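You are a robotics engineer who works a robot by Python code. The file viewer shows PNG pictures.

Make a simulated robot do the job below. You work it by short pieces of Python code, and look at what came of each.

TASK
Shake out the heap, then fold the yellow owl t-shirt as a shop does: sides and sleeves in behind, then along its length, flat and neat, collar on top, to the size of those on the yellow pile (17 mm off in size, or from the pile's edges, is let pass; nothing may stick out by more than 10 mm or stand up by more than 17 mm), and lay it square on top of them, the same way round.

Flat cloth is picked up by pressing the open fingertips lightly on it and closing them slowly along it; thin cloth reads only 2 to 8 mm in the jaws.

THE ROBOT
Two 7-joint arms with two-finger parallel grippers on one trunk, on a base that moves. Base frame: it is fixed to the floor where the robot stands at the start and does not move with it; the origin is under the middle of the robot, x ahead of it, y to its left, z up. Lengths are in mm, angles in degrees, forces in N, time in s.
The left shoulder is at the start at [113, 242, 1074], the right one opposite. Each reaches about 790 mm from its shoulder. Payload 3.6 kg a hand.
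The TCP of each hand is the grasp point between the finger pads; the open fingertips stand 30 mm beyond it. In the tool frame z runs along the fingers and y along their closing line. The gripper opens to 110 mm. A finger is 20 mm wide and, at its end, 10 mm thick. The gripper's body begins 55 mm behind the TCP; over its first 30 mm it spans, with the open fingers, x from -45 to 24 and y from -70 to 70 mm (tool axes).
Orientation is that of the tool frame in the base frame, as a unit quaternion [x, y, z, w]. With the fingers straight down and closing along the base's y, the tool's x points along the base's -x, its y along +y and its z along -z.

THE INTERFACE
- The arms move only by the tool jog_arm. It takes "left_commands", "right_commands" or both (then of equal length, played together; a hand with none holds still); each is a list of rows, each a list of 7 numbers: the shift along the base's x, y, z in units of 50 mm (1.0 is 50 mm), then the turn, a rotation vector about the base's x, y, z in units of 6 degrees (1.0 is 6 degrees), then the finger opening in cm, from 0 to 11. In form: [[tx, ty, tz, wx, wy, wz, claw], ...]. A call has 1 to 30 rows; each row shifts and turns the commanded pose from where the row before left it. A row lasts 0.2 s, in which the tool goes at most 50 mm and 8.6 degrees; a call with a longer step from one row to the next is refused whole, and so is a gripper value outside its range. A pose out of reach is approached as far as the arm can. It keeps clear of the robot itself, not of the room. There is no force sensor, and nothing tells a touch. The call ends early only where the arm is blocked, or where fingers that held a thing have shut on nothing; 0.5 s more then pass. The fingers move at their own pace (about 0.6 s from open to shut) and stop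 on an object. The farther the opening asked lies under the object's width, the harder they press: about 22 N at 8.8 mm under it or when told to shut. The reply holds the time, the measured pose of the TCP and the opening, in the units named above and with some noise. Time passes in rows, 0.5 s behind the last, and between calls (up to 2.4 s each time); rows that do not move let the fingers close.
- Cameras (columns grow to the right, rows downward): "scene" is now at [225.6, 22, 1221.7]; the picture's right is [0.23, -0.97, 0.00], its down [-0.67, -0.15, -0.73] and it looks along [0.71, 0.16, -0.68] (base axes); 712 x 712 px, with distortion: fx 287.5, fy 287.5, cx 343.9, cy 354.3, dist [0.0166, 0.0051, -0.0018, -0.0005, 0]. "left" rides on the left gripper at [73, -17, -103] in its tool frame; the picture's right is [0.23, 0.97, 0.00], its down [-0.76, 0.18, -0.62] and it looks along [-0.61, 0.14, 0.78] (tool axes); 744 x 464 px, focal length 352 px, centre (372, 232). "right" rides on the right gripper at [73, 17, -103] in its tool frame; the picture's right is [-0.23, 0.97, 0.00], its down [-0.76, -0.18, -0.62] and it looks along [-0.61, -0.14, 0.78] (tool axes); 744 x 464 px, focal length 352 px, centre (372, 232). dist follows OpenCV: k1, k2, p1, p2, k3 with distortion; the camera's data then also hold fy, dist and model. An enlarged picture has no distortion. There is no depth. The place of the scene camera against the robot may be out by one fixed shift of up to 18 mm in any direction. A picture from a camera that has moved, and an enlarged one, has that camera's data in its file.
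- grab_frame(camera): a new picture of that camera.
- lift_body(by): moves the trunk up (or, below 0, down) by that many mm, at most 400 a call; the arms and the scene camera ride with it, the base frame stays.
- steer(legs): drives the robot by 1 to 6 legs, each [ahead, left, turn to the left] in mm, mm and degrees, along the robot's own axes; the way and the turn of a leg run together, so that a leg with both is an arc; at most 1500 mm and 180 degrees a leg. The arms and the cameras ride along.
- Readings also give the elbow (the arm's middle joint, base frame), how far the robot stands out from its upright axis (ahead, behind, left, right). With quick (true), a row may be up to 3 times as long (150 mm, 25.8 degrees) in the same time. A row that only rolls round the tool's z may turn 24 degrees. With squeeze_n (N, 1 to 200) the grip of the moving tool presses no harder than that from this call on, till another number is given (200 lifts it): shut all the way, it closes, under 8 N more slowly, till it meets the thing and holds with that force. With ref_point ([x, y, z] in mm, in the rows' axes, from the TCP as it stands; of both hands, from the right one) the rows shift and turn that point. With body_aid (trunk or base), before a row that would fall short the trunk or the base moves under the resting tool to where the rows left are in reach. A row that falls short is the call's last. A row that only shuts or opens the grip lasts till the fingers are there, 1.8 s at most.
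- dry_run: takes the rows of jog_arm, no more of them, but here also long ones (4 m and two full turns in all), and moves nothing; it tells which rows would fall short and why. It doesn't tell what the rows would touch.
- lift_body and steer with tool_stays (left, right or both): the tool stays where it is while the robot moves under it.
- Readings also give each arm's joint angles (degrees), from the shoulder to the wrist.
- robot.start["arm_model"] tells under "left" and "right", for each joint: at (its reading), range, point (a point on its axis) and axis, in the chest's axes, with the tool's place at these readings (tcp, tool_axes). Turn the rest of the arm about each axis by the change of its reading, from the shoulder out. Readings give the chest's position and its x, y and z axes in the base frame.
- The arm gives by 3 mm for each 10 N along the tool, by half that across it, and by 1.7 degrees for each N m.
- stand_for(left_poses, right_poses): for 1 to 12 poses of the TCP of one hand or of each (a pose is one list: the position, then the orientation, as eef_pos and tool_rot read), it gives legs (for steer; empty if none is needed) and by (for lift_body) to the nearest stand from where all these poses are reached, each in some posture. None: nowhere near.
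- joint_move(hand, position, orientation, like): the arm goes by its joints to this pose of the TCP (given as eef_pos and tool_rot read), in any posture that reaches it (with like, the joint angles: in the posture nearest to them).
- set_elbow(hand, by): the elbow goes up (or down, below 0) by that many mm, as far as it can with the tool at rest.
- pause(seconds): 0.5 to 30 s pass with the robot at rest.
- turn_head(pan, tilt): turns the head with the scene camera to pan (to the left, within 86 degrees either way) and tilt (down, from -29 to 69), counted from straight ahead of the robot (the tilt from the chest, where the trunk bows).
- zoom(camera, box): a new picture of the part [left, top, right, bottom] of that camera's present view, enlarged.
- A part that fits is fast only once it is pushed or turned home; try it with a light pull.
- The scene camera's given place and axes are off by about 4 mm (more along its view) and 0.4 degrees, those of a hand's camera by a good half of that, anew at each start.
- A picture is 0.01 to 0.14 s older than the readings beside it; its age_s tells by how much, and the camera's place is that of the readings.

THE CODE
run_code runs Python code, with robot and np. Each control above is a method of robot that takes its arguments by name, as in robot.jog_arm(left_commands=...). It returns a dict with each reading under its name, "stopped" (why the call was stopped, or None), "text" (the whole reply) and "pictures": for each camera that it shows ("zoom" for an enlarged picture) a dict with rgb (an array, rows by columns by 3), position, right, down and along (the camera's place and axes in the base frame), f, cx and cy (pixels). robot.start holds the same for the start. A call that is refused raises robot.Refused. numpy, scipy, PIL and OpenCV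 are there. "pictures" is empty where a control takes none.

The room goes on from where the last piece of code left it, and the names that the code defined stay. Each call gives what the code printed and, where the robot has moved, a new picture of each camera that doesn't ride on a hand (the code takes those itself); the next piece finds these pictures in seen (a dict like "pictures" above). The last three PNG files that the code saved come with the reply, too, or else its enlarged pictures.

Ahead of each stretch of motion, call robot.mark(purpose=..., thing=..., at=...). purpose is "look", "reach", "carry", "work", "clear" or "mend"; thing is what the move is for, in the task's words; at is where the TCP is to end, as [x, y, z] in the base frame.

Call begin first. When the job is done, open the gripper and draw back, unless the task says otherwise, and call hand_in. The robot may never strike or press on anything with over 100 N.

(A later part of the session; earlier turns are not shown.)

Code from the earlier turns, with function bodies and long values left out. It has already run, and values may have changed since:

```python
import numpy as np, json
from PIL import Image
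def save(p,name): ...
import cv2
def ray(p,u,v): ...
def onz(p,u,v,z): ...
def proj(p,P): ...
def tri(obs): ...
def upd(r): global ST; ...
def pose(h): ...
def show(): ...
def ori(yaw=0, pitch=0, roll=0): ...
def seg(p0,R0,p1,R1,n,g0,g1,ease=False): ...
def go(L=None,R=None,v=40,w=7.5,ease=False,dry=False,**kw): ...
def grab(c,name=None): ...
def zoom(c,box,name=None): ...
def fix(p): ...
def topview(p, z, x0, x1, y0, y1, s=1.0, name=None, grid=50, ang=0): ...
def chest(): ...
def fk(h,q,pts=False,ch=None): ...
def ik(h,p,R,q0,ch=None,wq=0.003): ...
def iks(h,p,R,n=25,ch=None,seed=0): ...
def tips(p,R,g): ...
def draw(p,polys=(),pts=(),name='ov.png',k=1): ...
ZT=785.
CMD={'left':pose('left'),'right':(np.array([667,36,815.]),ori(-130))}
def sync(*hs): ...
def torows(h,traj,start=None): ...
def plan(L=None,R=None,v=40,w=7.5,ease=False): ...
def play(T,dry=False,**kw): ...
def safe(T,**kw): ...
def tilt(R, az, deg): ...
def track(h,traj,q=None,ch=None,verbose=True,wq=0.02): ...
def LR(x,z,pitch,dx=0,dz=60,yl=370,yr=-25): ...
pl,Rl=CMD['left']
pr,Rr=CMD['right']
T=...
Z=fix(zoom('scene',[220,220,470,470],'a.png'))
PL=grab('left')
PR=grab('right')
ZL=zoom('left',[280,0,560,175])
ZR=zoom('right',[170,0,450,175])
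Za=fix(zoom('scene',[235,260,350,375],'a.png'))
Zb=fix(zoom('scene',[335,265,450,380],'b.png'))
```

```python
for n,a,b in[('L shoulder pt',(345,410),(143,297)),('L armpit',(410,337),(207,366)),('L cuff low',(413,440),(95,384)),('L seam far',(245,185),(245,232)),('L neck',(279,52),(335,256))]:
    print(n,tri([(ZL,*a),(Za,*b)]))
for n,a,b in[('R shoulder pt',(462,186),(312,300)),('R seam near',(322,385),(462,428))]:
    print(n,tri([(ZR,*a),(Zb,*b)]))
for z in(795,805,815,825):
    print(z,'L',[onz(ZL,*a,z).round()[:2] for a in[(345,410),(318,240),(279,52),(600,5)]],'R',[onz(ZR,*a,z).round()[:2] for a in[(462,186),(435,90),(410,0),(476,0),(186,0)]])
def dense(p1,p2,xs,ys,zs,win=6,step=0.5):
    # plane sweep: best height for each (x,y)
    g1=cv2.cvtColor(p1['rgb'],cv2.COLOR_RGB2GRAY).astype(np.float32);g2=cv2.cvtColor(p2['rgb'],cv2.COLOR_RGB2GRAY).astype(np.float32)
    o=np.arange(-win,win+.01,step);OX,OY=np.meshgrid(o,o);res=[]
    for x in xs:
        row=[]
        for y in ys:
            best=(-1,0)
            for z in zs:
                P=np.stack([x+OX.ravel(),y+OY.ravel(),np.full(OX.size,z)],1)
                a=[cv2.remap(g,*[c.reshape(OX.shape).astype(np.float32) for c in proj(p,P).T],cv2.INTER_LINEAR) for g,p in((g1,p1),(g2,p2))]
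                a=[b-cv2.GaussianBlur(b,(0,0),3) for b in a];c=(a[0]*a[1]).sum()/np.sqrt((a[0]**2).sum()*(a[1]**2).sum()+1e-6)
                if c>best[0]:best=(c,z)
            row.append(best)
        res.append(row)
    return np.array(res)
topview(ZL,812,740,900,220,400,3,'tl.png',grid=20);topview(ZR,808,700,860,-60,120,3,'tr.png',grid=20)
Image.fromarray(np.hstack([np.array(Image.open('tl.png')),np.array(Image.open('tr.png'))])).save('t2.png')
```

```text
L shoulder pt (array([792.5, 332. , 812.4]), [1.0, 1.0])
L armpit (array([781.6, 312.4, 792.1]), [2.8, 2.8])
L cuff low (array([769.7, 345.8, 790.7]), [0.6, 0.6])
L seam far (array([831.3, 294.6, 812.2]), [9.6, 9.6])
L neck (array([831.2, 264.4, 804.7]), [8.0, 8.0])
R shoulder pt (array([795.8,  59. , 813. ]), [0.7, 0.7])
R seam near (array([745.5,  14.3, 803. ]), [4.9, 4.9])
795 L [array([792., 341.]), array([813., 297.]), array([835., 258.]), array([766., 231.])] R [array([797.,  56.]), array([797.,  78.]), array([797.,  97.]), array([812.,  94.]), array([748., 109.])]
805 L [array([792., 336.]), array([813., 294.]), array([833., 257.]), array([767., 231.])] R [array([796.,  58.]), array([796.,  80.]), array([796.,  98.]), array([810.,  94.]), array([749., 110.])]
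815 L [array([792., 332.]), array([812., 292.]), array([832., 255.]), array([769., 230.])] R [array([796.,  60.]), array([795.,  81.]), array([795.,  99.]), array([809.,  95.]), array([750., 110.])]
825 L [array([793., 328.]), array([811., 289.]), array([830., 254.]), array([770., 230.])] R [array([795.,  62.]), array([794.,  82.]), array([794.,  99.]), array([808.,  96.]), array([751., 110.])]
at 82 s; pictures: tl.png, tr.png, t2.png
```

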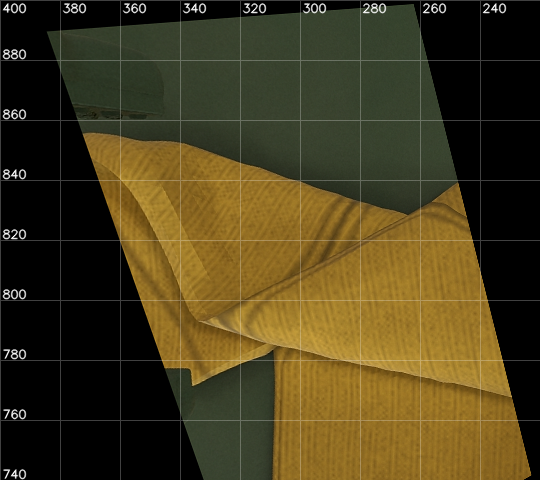

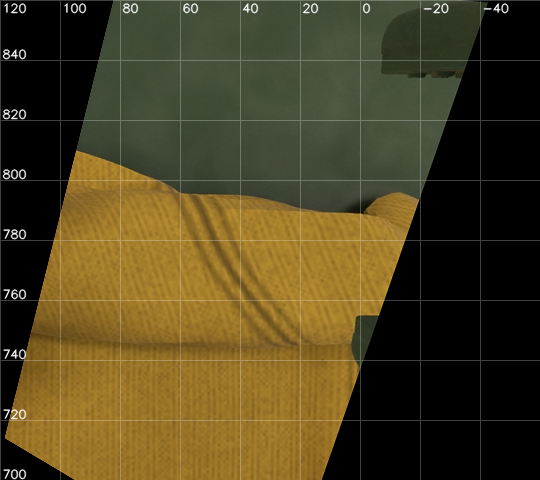

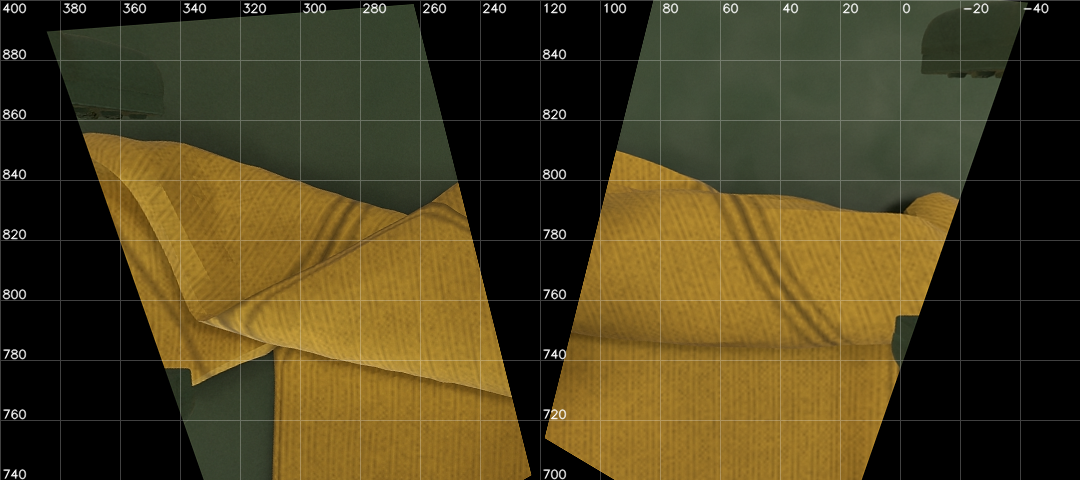

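```python
ZR_old=ZR;ZL_old=ZL
robot.mark(purpose='reach',thing='shoulders of the t-shirt',at=[825,85,950])
r=upd(robot.steer(legs=[[45,45,0]]));sync();show()
PL=grab('left');PR=grab('right')
Image.fromarray(np.vstack([PL['rgb'],PR['rgb']])).save('hands.png')
ZR=zoom('right',[120,0,400,175],'zr.png')
```

```text
left [844.3 345.1 950.9] z [ 0.21 -0.   -0.98] y [-0.98 -0.01 -0.21] w 45.0 elb [554.2, 488.0, 1108.9] q [112.0, 24.6, -90.6, 59.7, -124.7, 103.0, -86.5]
right [824.   84.3 951. ] z [ 0.21  0.01 -0.98] y [ 0.98 -0.    0.21] w 44.0 elb [566.0, -106.9, 1134.9] q [117.3, 6.7, -101.5, 54.9, -112.2, 96.5, -71.8]
t 83.9 base [143.9, 143.4, -0.2] chest [240.5, 143.7, 1078.9] head [5.0, 48.0]
at 84 s; pictures: scene, hands.png, zr.png
```

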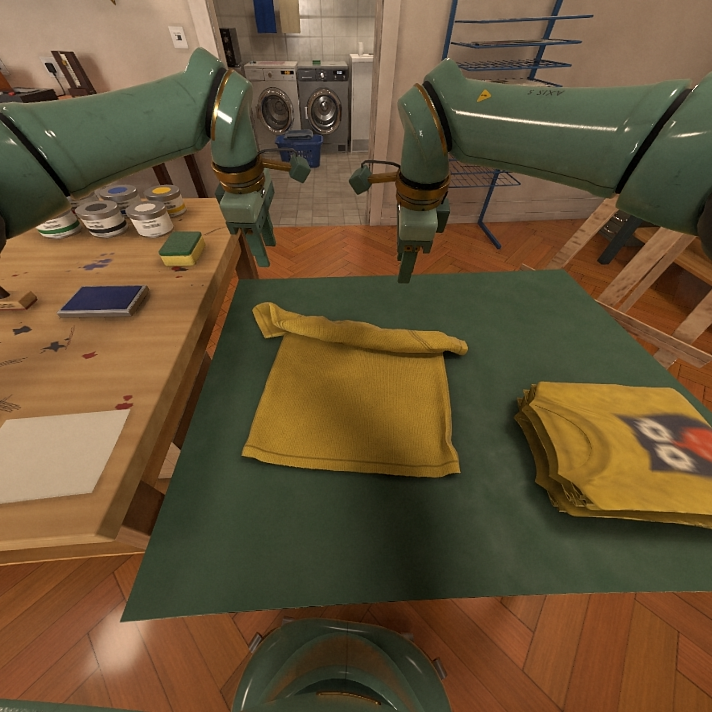

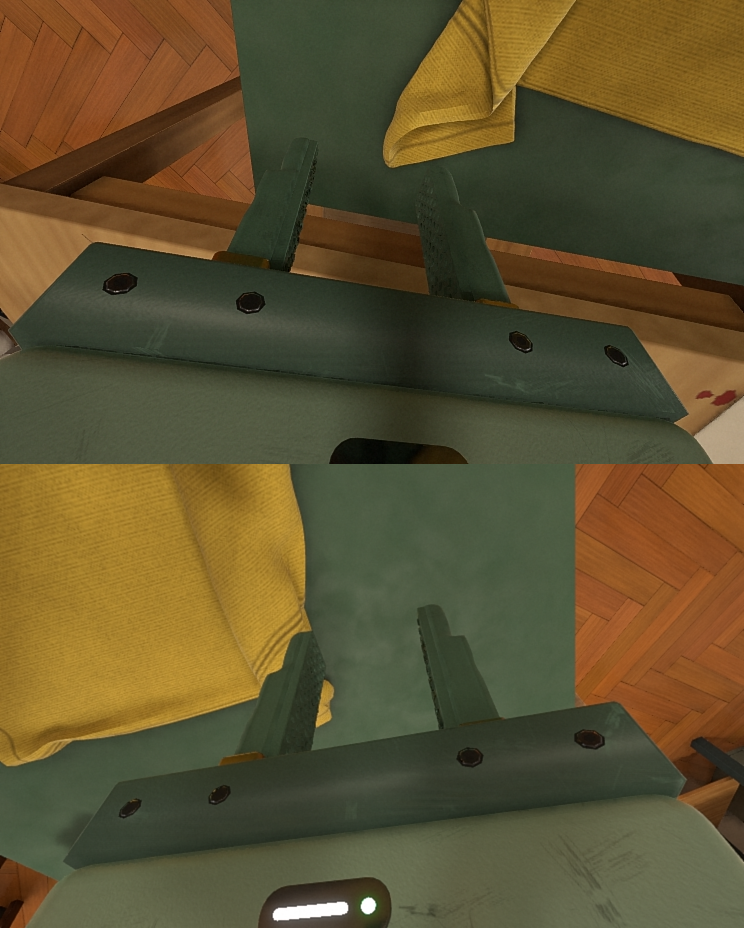

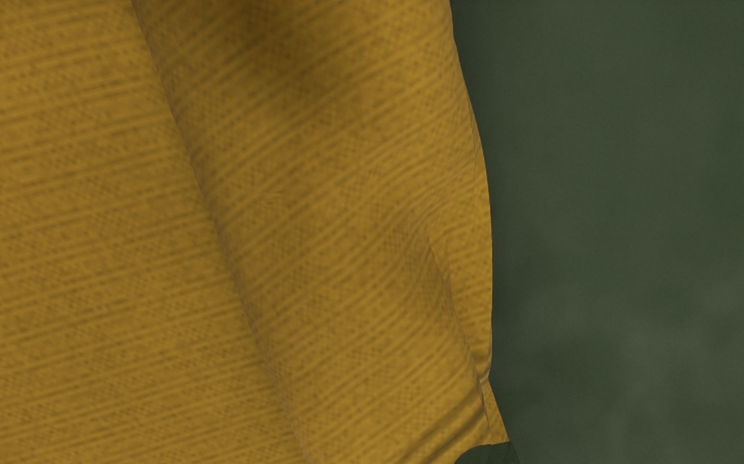

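```python
print(tri([(ZR_old,464,168),(ZR,486,376)]),tri([(ZR_old,460,200),(ZR,480,400)]))
D=dense(ZR_old,ZR,[755,765,775,785,795,802],[90,80,70],np.arange(785,830,1.),win=5)
print(D[:,:,1]);print(D[:,:,0].round(2))
ZL=zoom('left',[370,0,650,175])
D=dense(ZL_old,ZL,[770,780,790,800,810,820,830,840],[335,325,315,305,295],np.arange(785,830,1.),win=5)
print(D[:,:,1]);print(D[:,:,0].round(2))
a=topview(ZR,803,720,860,20,160,4,grid=20);b=topview(ZL,808,740,880,250,390,4,grid=20)
Image.fromarray(np.hstack([b,a])).save('t2.png')
```

```text
(array([798.5,  60.1, 795.2]), [0.5, 0.5]) (array([794.9,  53.7, 796. ]), [1.1, 1.1])
[[802. 803. 802.]
 [824. 805. 805.]
 [808. 806. 804.]
 [805. 804. 803.]
 [798. 790. 794.]
 [802. 799. 794.]]
[[0.59 0.53 0.55]
 [0.4  0.55 0.54]
 [0.44 0.44 0.47]
 [0.49 0.5  0.59]
 [0.16 0.31 0.26]
 [0.38 0.78 0.79]]
[[785. 797. 785. 786. 786.]
 [785. 785. 785. 792. 790.]
 [796. 794. 792. 792. 809.]
 [796. 804. 806. 793. 811.]
 [807. 789. 790. 791. 793.]
 [809. 790. 790. 791. 795.]
 [793. 821. 793. 794. 796.]
 [793. 793. 785. 785. 785.]]
[[0.91 0.29 0.93 0.6  0.58]
 [0.78 0.44 0.35 0.69 0.78]
 [0.58 0.55 0.34 0.47 0.39]
 [0.43 0.6  0.53 0.38 0.67]
 [0.44 0.38 0.27 0.44 0.32]
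 [0.43 0.58 0.6  0.66 0.78]
 [0.66 0.45 0.42 0.59 0.88]
 [0.4  0.5  0.44 0.71 0.61]]
at 84 s; pictures: t2.png
```

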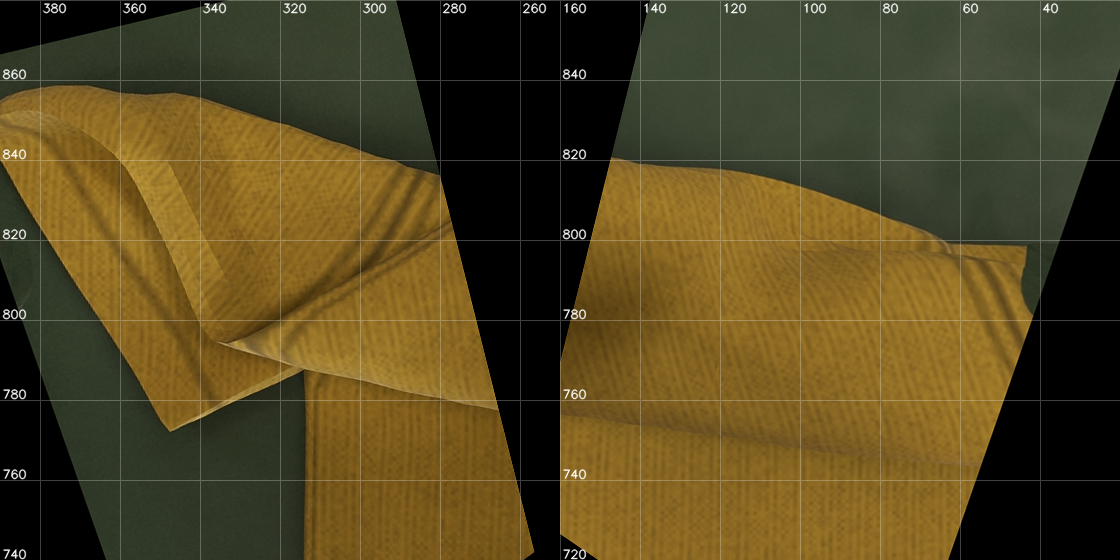

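```python
RL=ori(95);RR=ori(-95)
robot.mark(purpose='reach',thing='shoulders of the t-shirt',at=[797,313,826])
T=plan(L=[([797,313,870],RL,42),([797,313,825],RL,42,3),([797,313,825],RL,0,6),(None,None,0,1)],
       R=[([804,86,870],RR,38),([804,86,819],RR,38,3),([789,87,818],RR,0,6),(None,None,0,1)],v=35)
r=safe(T);show()
PL=grab('left');PR=grab('right')
Image.fromarray(np.vstack([PL['rgb'],PR['rgb']])).save('hands.png')
Z=fix(zoom('scene',[230,240,480,490],'a.png'))
```

```text
dry: every row is in reach
right off target by [1.1 0.7 3.5]
left [796.4 313.4 825. ] z [-0. -0. -1.] y [-1.   -0.09  0.  ] w 3.1 elb [558.9, 476.0, 1047.2] q [100.2, 22.2, -92.6, 61.9, -123.0, 101.1, -76.2]
right [790.1  87.7 821.5] z [ 0.01  0.   -1.  ] y [ 1.   -0.09  0.01] w 2.5 elb [572.0, -97.1, 1064.1] q [104.5, 4.8, -103.8, 51.9, -110.3, 93.9, -66.8]
t 86.6 base [143.9, 143.3, -0.2] chest [240.2, 144.1, 1078.9] head [5.0, 48.0]
at 87 s; pictures: scene, hands.png, a.png
```

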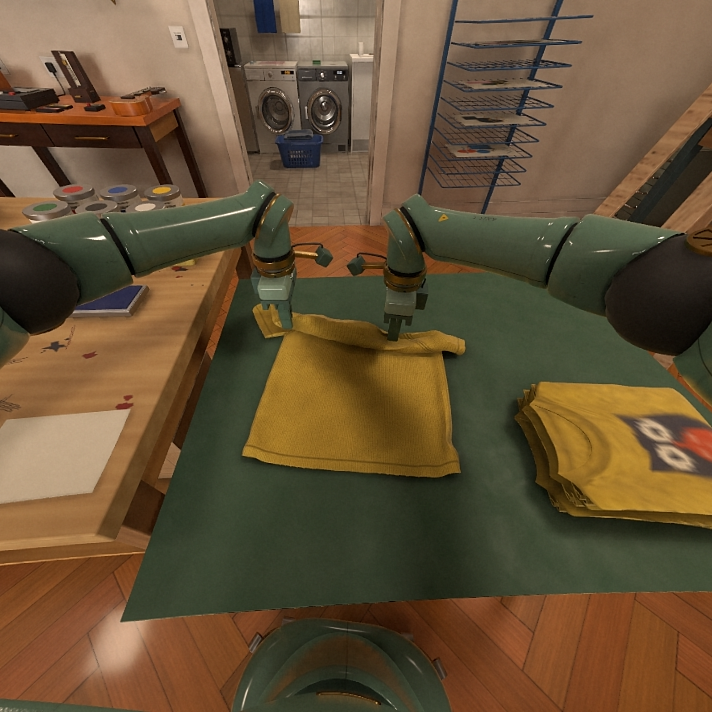

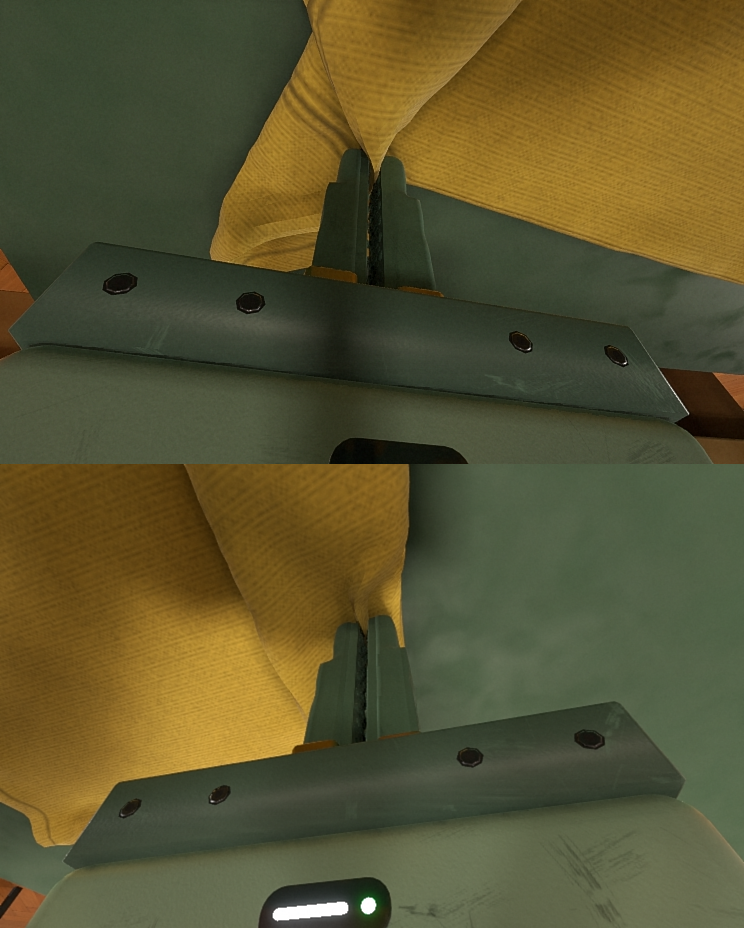

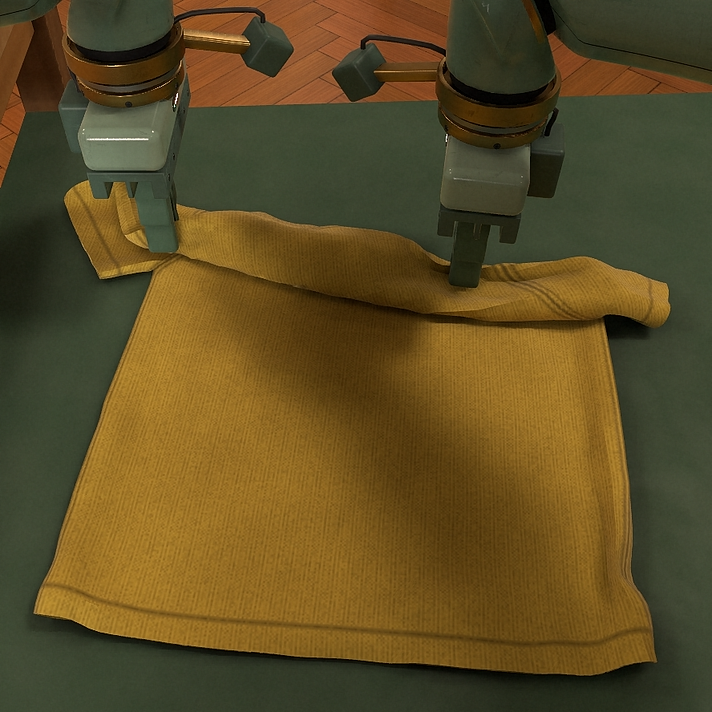

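```python
robot.mark(purpose='work',thing='t-shirt: lift by the shoulders and lay flat',at=[720,290,1000])
T=plan(L=[([790,305,880],ori(92),0),([720,288,1000],ori(90),0)],R=[([790,75,878],ori(-92),0),([720,52,1000],ori(-90),0)],v=30)
r=safe(T);show()
Z=fix(zoom('scene',[200,200,520,520],'a.png'))
PL=grab('left');PR=grab('right')
Image.fromarray(np.vstack([PL['rgb'],PR['rgb']])).save('hands.png')
```

```text
dry: every row is in reach
left [720.2 287.9 999.4] z [-0.  0. -1.] y [-1.  0.  0.] w 3.1 elb [538.8, 508.9, 1144.9] q [119.6, 28.7, -90.3, 84.3, -119.5, 121.1, -75.1]
right [720.   52.4 999.3] z [-0.  0. -1.] y [ 1.  0. -0.] w 2.5 elb [543.0, -177.1, 1178.9] q [126.4, 19.8, -101.1, 79.7, -105.0, 109.7, -67.5]
t 89.3 base [143.8, 143.3, -0.2] chest [241.0, 144.2, 1078.8] head [5.0, 48.0]
at 90 s; pictures: scene, a.png, hands.png
```

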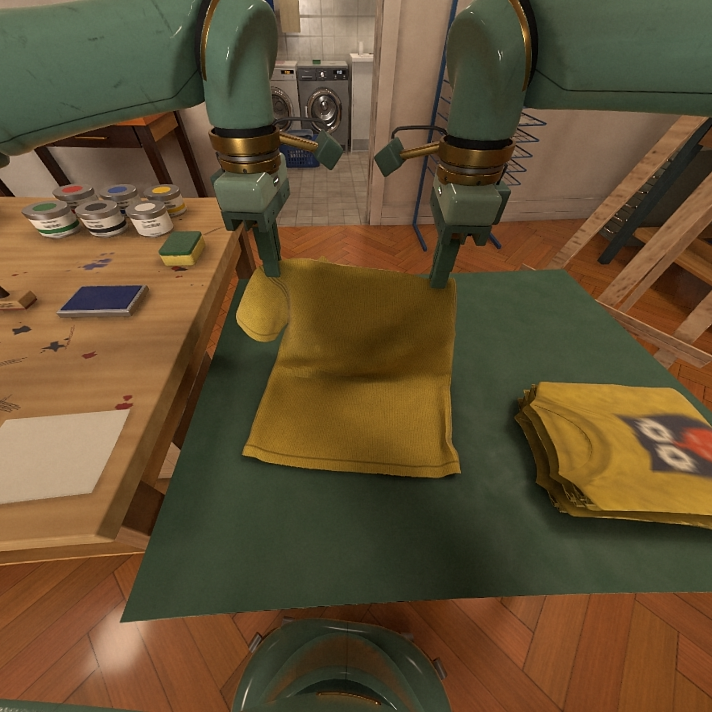

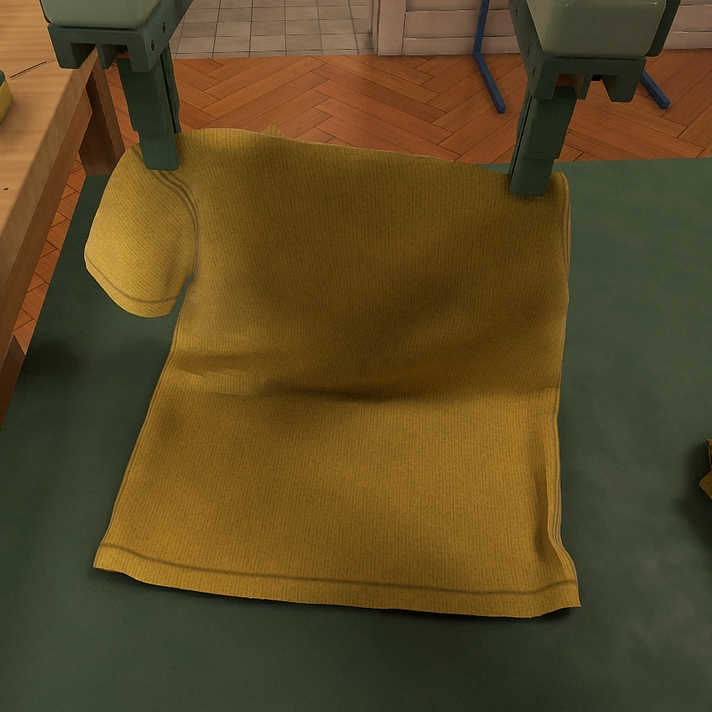

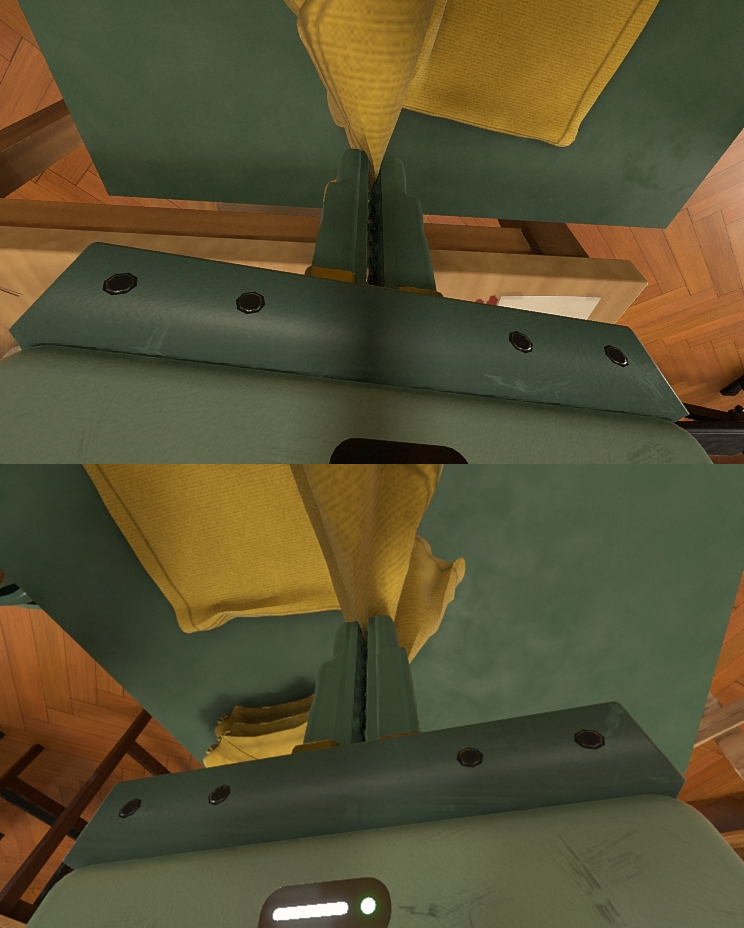

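```python
ZR=zoom('right',[250,0,570,200],'zr.png');ZL=zoom('left',[230,0,550,200],'zl.png')
Z=fix(zoom('scene',[370,240,480,350],'a.png'))
```

```text
at 91 s; pictures: zr.png, zl.png, a.png
```

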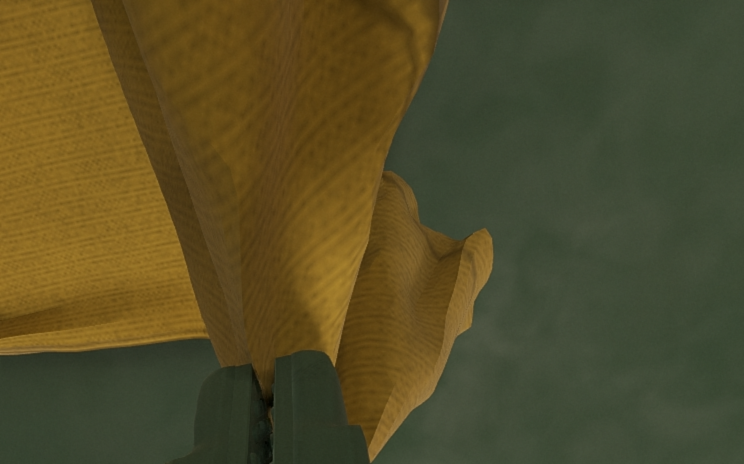

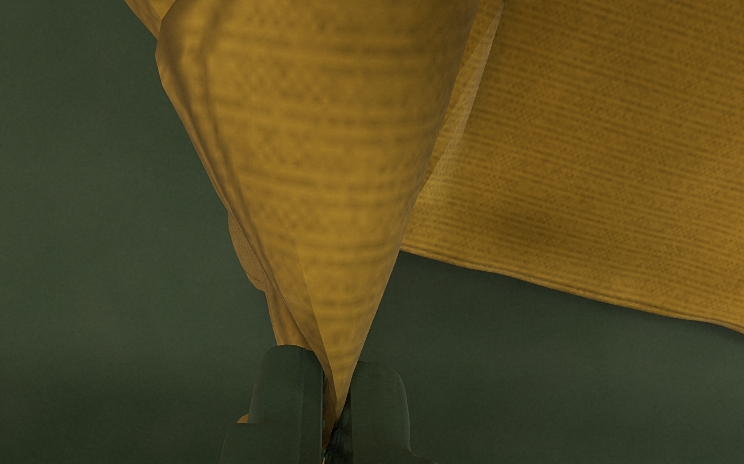

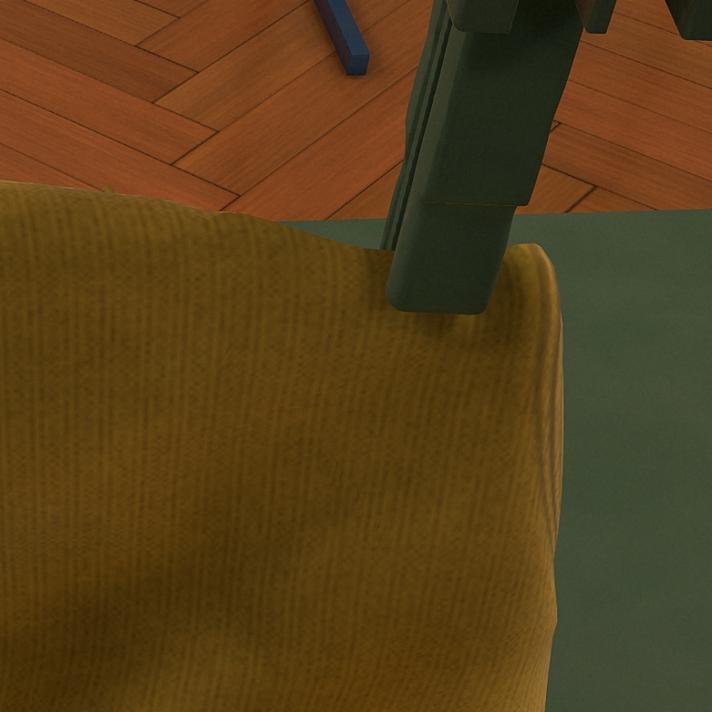

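```python
T=plan(L=[([600,286,1130],ori(90),0),([560,286,1215],tilt(ori(90),0,10),0)],R=[([600,46,1125],ori(-120),0),([560,44,1205],tilt(ori(-145),0,10),0)],v=30)
r=safe(T);r=upd(robot.pause(seconds=0.8));show()
PL=grab('left');PR=grab('right')
Image.fromarray(np.vstack([PL['rgb'],PR['rgb']])).save('hands.png')
```

```text
dry: every row is in reach
left [ 559.6  286.3 1214.7] z [ 0.17 -0.   -0.99] y [-0.99 -0.   -0.17] w 3.1 elb [451.0, 534.0, 1272.9] q [150.4, 33.7, -82.6, 99.0, -110.2, 142.2, -71.6]
right [ 559.3   44.5 1204.2] z [ 0.17  0.   -0.98] y [ 0.57 -0.82  0.1 ] w 2.5 elb [454.9, -217.0, 1287.1] q [151.8, 27.5, -85.7, 97.9, -102.5, 132.5, -7.3]
t 94.7 base [143.8, 143.3, -0.2] chest [240.6, 144.2, 1079.0] head [5.0, 48.0]
at 95 s; pictures: scene, hands.png
```

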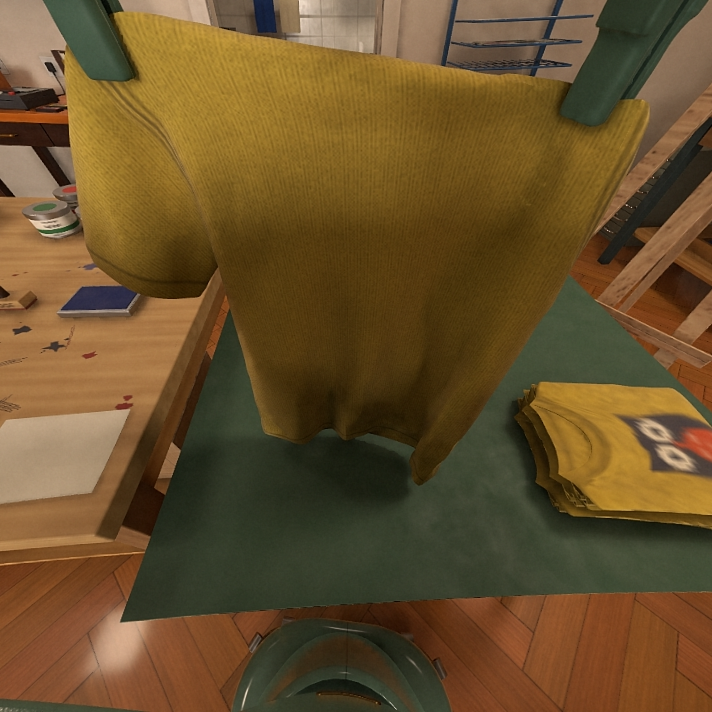

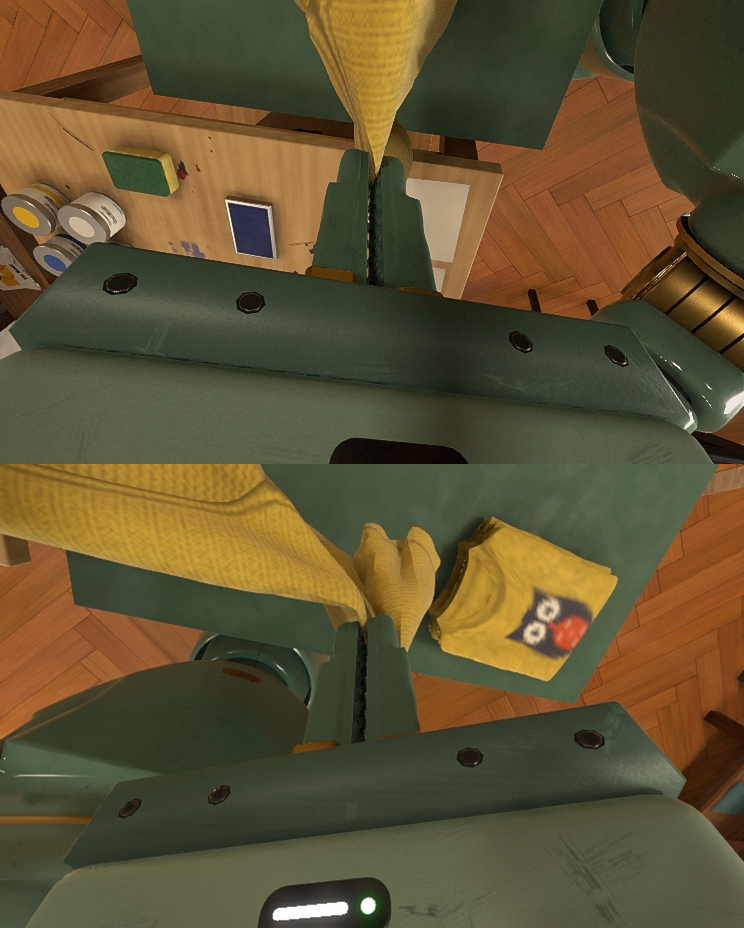

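```python
def W2(x,z,yc,pitch,yawr,dx=8,dz=8,half=122):
    return ([x+dx/2,yc+half,z+dz/2],tilt(ori(90),0,pitch),0),([x-dx/2,yc-half,z-dz/2],tilt(ori(yawr),0,pitch),0)
way=[W2(490,1205,160,5,-105),W2(490,1200,160,5,-105),W2(510,1165,158,5,-105),W2(745,945,125,8,-120),W2(810,880,140,10,-115),W2(850,832,165,12,-98,10,2)]
ns=[5,2,2,1,3,3]
T=plan(L=[w[0]+(n,) for w,n in zip(way,ns)],R=[w[1] for w in way],v=32);print(len(T['left']))
r=safe(T);show()
Z=fix(zoom('scene',[210,240,490,520],'a.png'))
PL=grab('left');PR=grab('right')
Image.fromarray(np.vstack([PL['rgb'],PR['rgb']])).save('hands.png')
```

```text
27
dry: every row is in reach
left [855.7 287.7 832.2] z [ 0.2  -0.   -0.98] y [-0.98  0.   -0.2 ] w 3.1 elb [567.9, 435.0, 1045.1] q [99.9, 14.6, -90.9, 50.7, -126.3, 90.1, -79.2]
right [846.   43.1 830.3] z [ 0.21 -0.   -0.98] y [ 0.97 -0.14  0.21] w 2.5 elb [571.0, -120.0, 1063.1] q [104.2, 9.1, -101.9, 50.5, -115.7, 84.4, -63.5]
t 103.3 base [143.8, 143.3, -0.2] chest [240.9, 144.2, 1078.7] head [5.0, 48.0]
at 103 s; pictures: scene, a.png, hands.png
```

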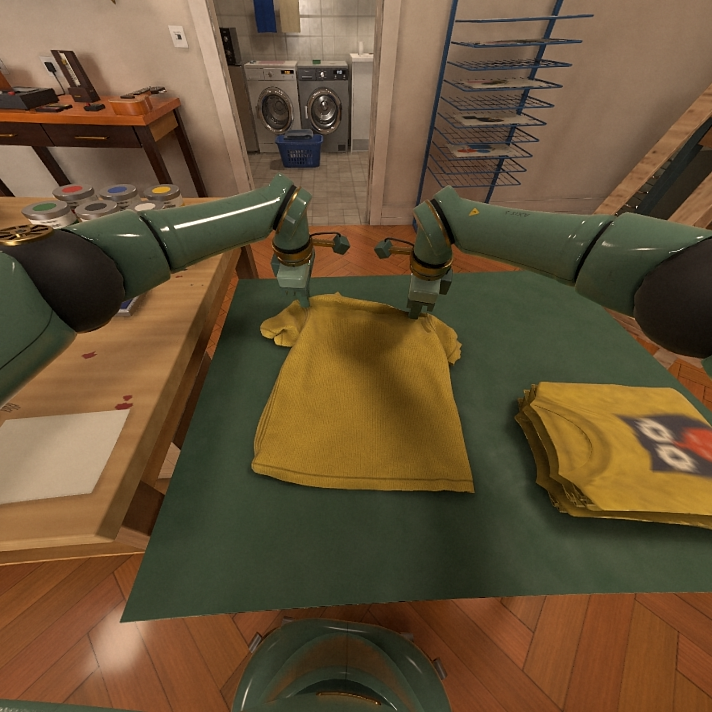

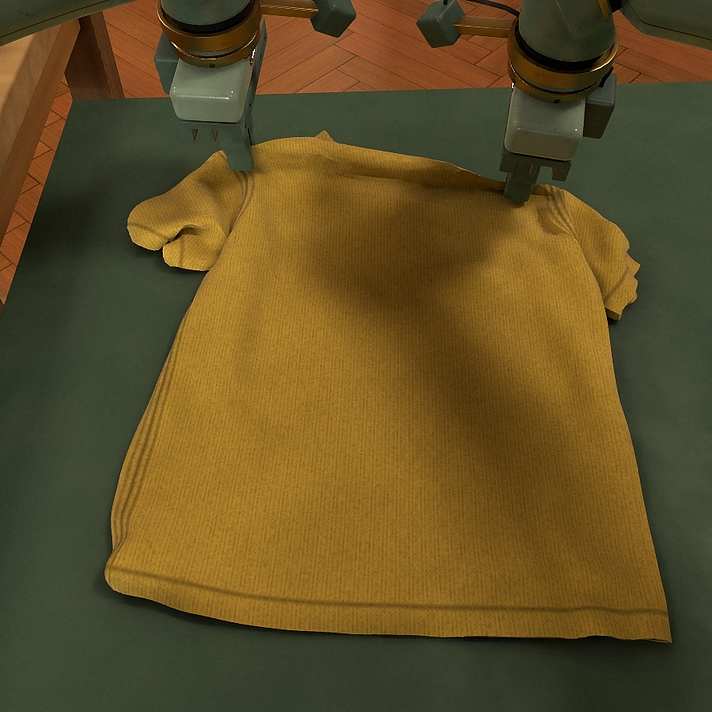

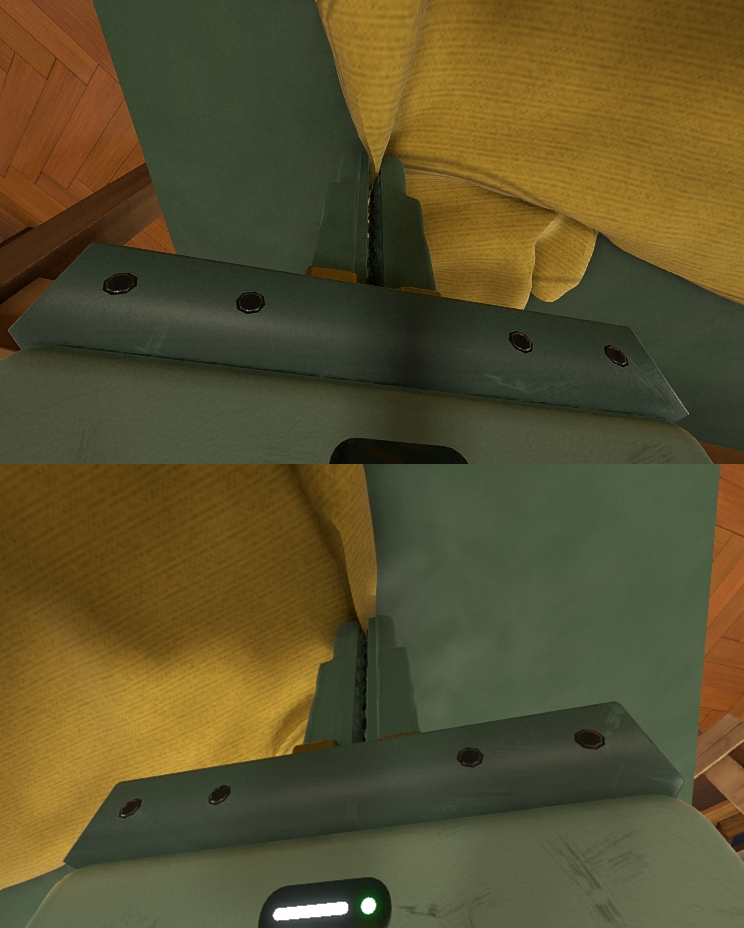

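```python
pl,Rl=CMD['left'];pr,Rr=CMD['right']
robot.mark(purpose='clear',thing='shoulders of the t-shirt',at=[830,270,960])
T=plan(L=[(pl+[0,0,-8],None,0),(pl+[0,0,-8],None,30,2),(pl+[-4,0,40],None,40),([830,270,960],None,45)],R=[(pr+[0,0,-6],None,0),(pr+[0,0,-6],None,30,2),(pr+[-4,0,40],None,40),([830,50,960],tilt(ori(-90),0,12),45)],v=35)
r=safe(T);show()
Z=fix(zoom('scene',[210,240,490,520],'a.png'))
topview(Z,ZT+3,440,980,-100,440,1.6,'top.png')
PL=grab('left');PR=grab('right')
Image.fromarray(np.vstack([PL['rgb'],PR['rgb']])).save('hands.png')
```

```text
dry: every row is in reach
left [830.2 270.3 959.2] z [ 0.21 -0.   -0.98] y [-0.98  0.   -0.21] w 46.2 elb [564.0, 449.8, 1114.9] q [112.7, 17.3, -89.9, 61.1, -126.0, 104.8, -79.1]
right [831.   50.1 959.7] z [ 0.21 -0.   -0.98] y [ 0.98 -0.    0.21] w 43.4 elb [563.1, -129.0, 1141.0] q [118.6, 10.7, -102.4, 56.2, -111.5, 96.8, -74.8]
t 105.9 base [143.8, 143.3, -0.2] chest [240.5, 144.2, 1079.1] head [5.0, 48.0]
at 106 s; pictures: scene, a.png, top.png, hands.png
```

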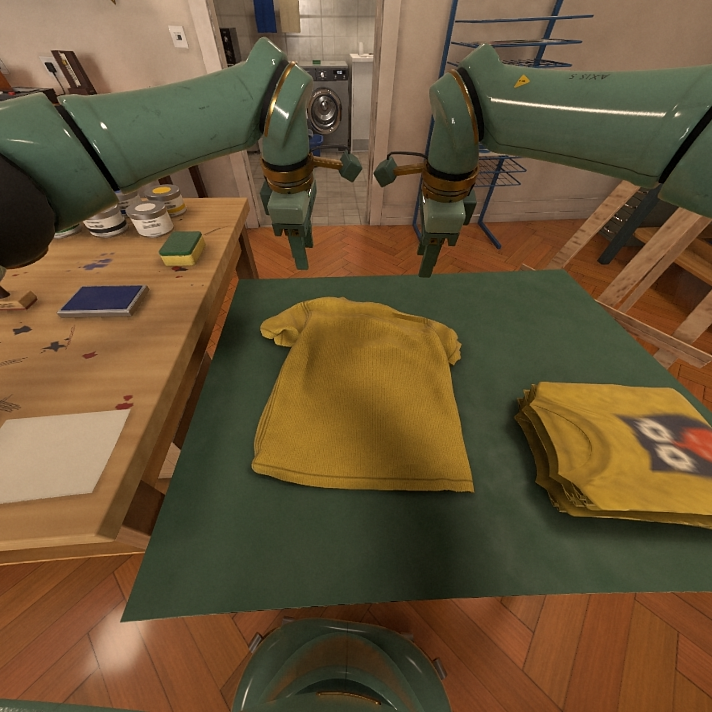

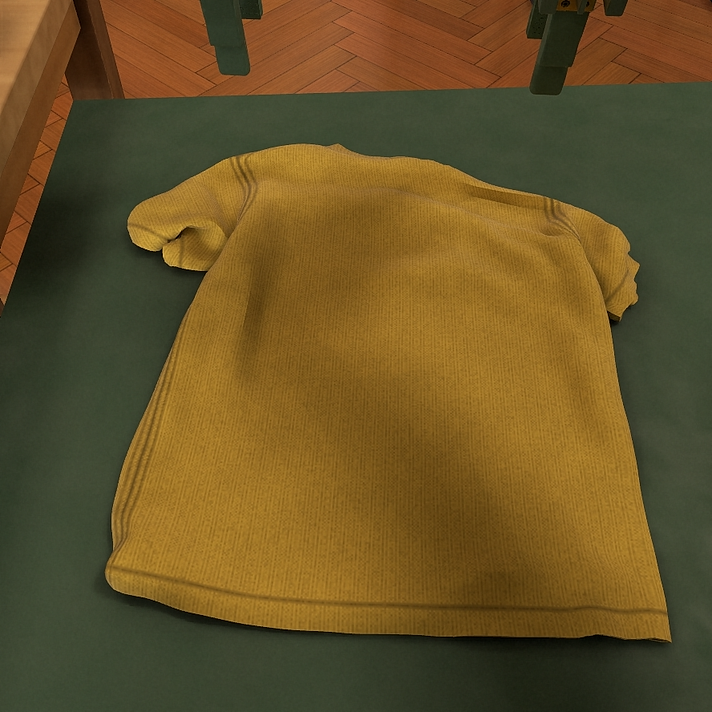

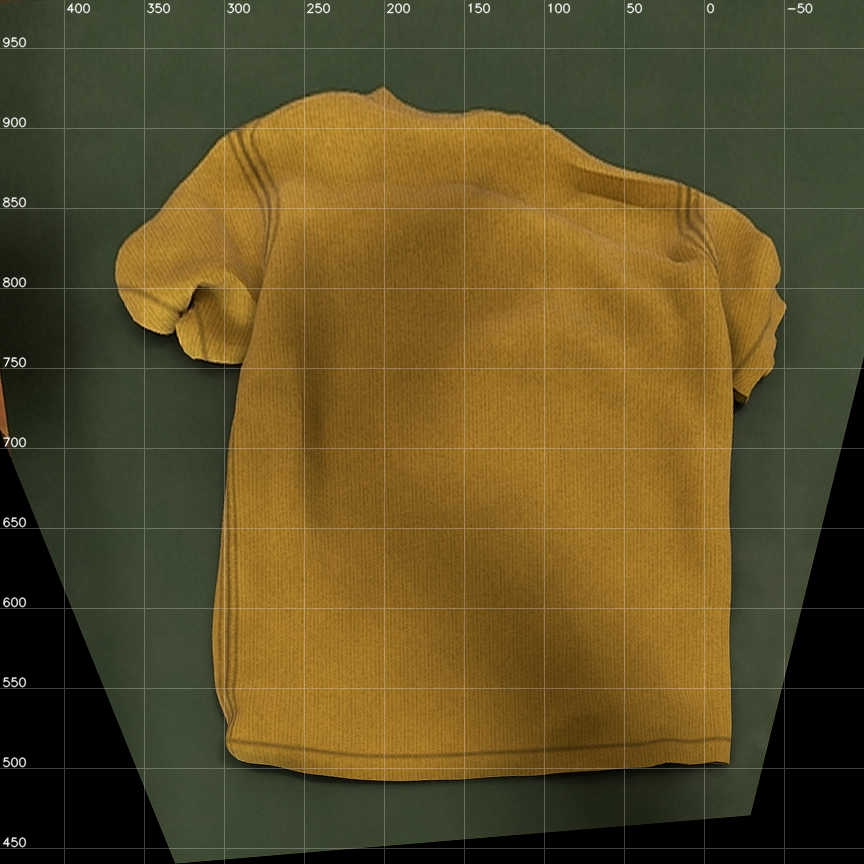

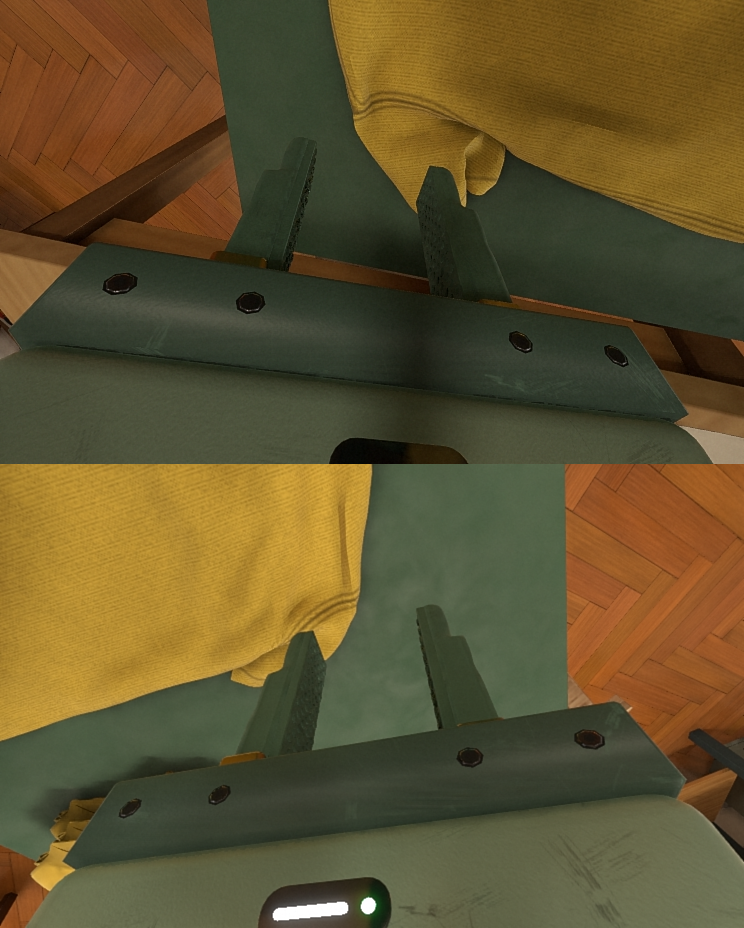

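```python
Za=fix(zoom('scene',[252,268,352,368],'a.png'));Zb=fix(zoom('scene',[375,280,475,380],'b.png'))
ZL=zoom('left',[300,40,580,215]);ZR=zoom('right',[150,60,430,235])
Image.fromarray(np.vstack([ZL['rgb'],ZR['rgb']])).save('hands.png')
```

```text
at 106 s; pictures: a.png, b.png, hands.png
```

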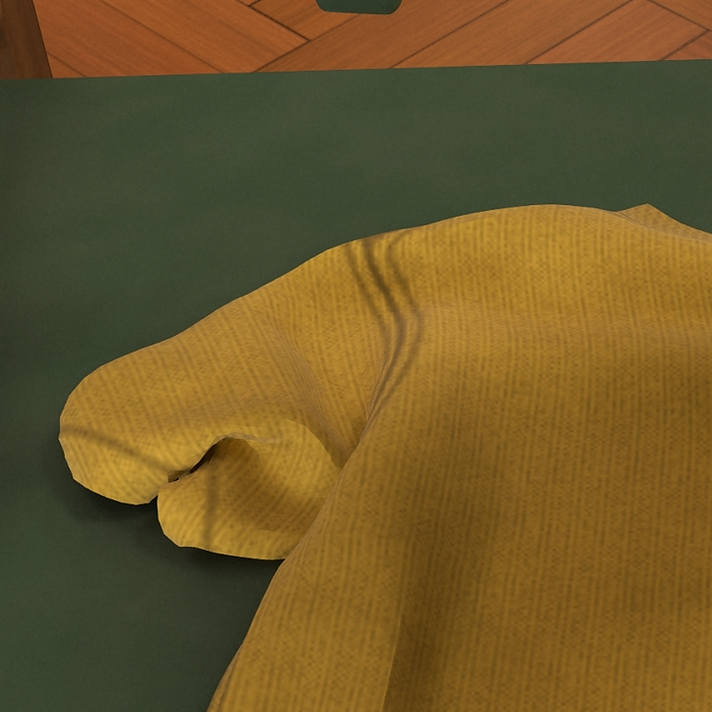

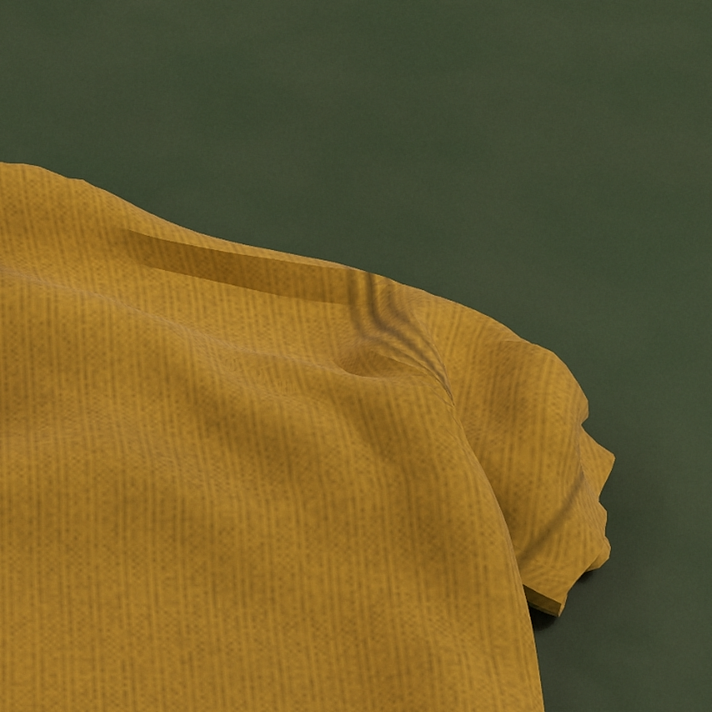

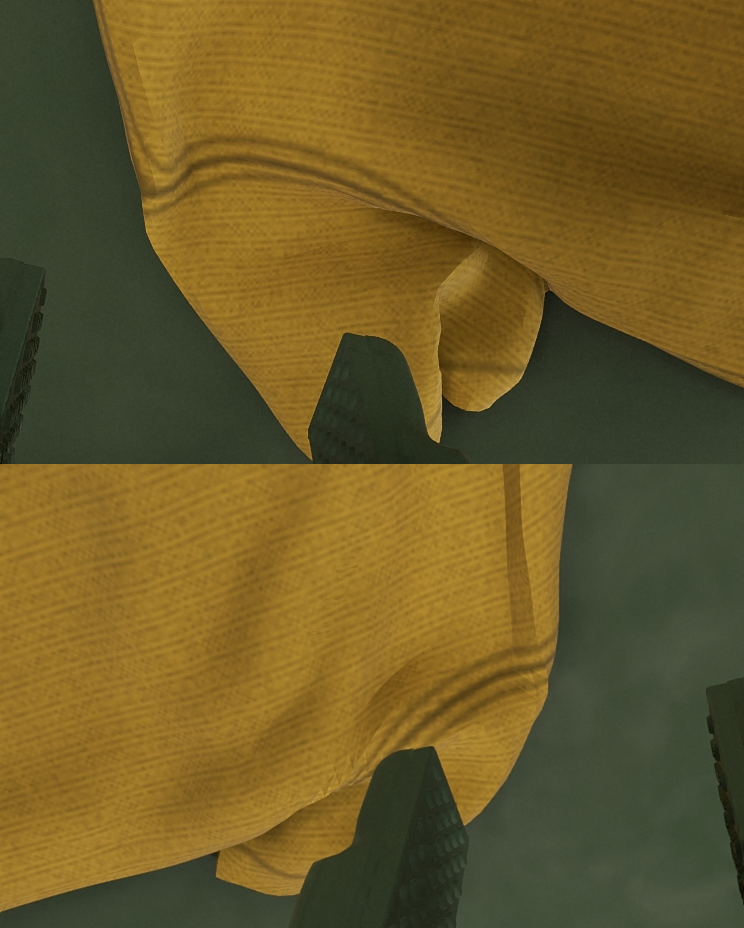

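```python
PL_old=grab('left');PR_old=grab('right');ZL_old=ZL;ZR_old=ZR
robot.mark(purpose='reach',thing='sleeves of the t-shirt',at=[790,345,890])
T=plan(L=[([790,342,890],ori(125),50)],R=[([795,-35,890],ori(-110),50)],v=35,ease=True)
r=safe(T);show()
PL=grab('left');PR=grab('right')
Image.fromarray(np.vstack([PL['rgb'],PR['rgb']])).save('hands.png')
ZL=zoom('left',[230,0,530,187]);ZR=zoom('right',[210,0,510,187])
a=topview(ZL,797,720,900,250,400,3.5,grid=20);b=topview(ZR,797,710,890,-90,60,3.5,grid=20)
Image.fromarray(np.hstack([a,b])).save('t2.png')
```

```text
dry: every row is in reach
left [790.4 342.  889.7] z [ 0.  0. -1.] y [-0.82 -0.58 -0.  ] w 49.0 elb [550.0, 504.0, 1077.1] q [105.5, 27.7, -89.6, 67.5, -126.0, 110.7, -50.7]
right [795.4 -35.4 888.7] z [ 0. -0. -1.] y [ 0.94 -0.34  0.  ] w 49.3 elb [554.9, -194.0, 1108.0] q [113.0, 22.9, -104.3, 64.0, -109.4, 100.1, -61.5]
t 107.9 base [143.8, 143.3, -0.2] chest [240.6, 144.2, 1079.2] head [5.0, 48.0]
at 108 s; pictures: scene, hands.png, t2.png
```

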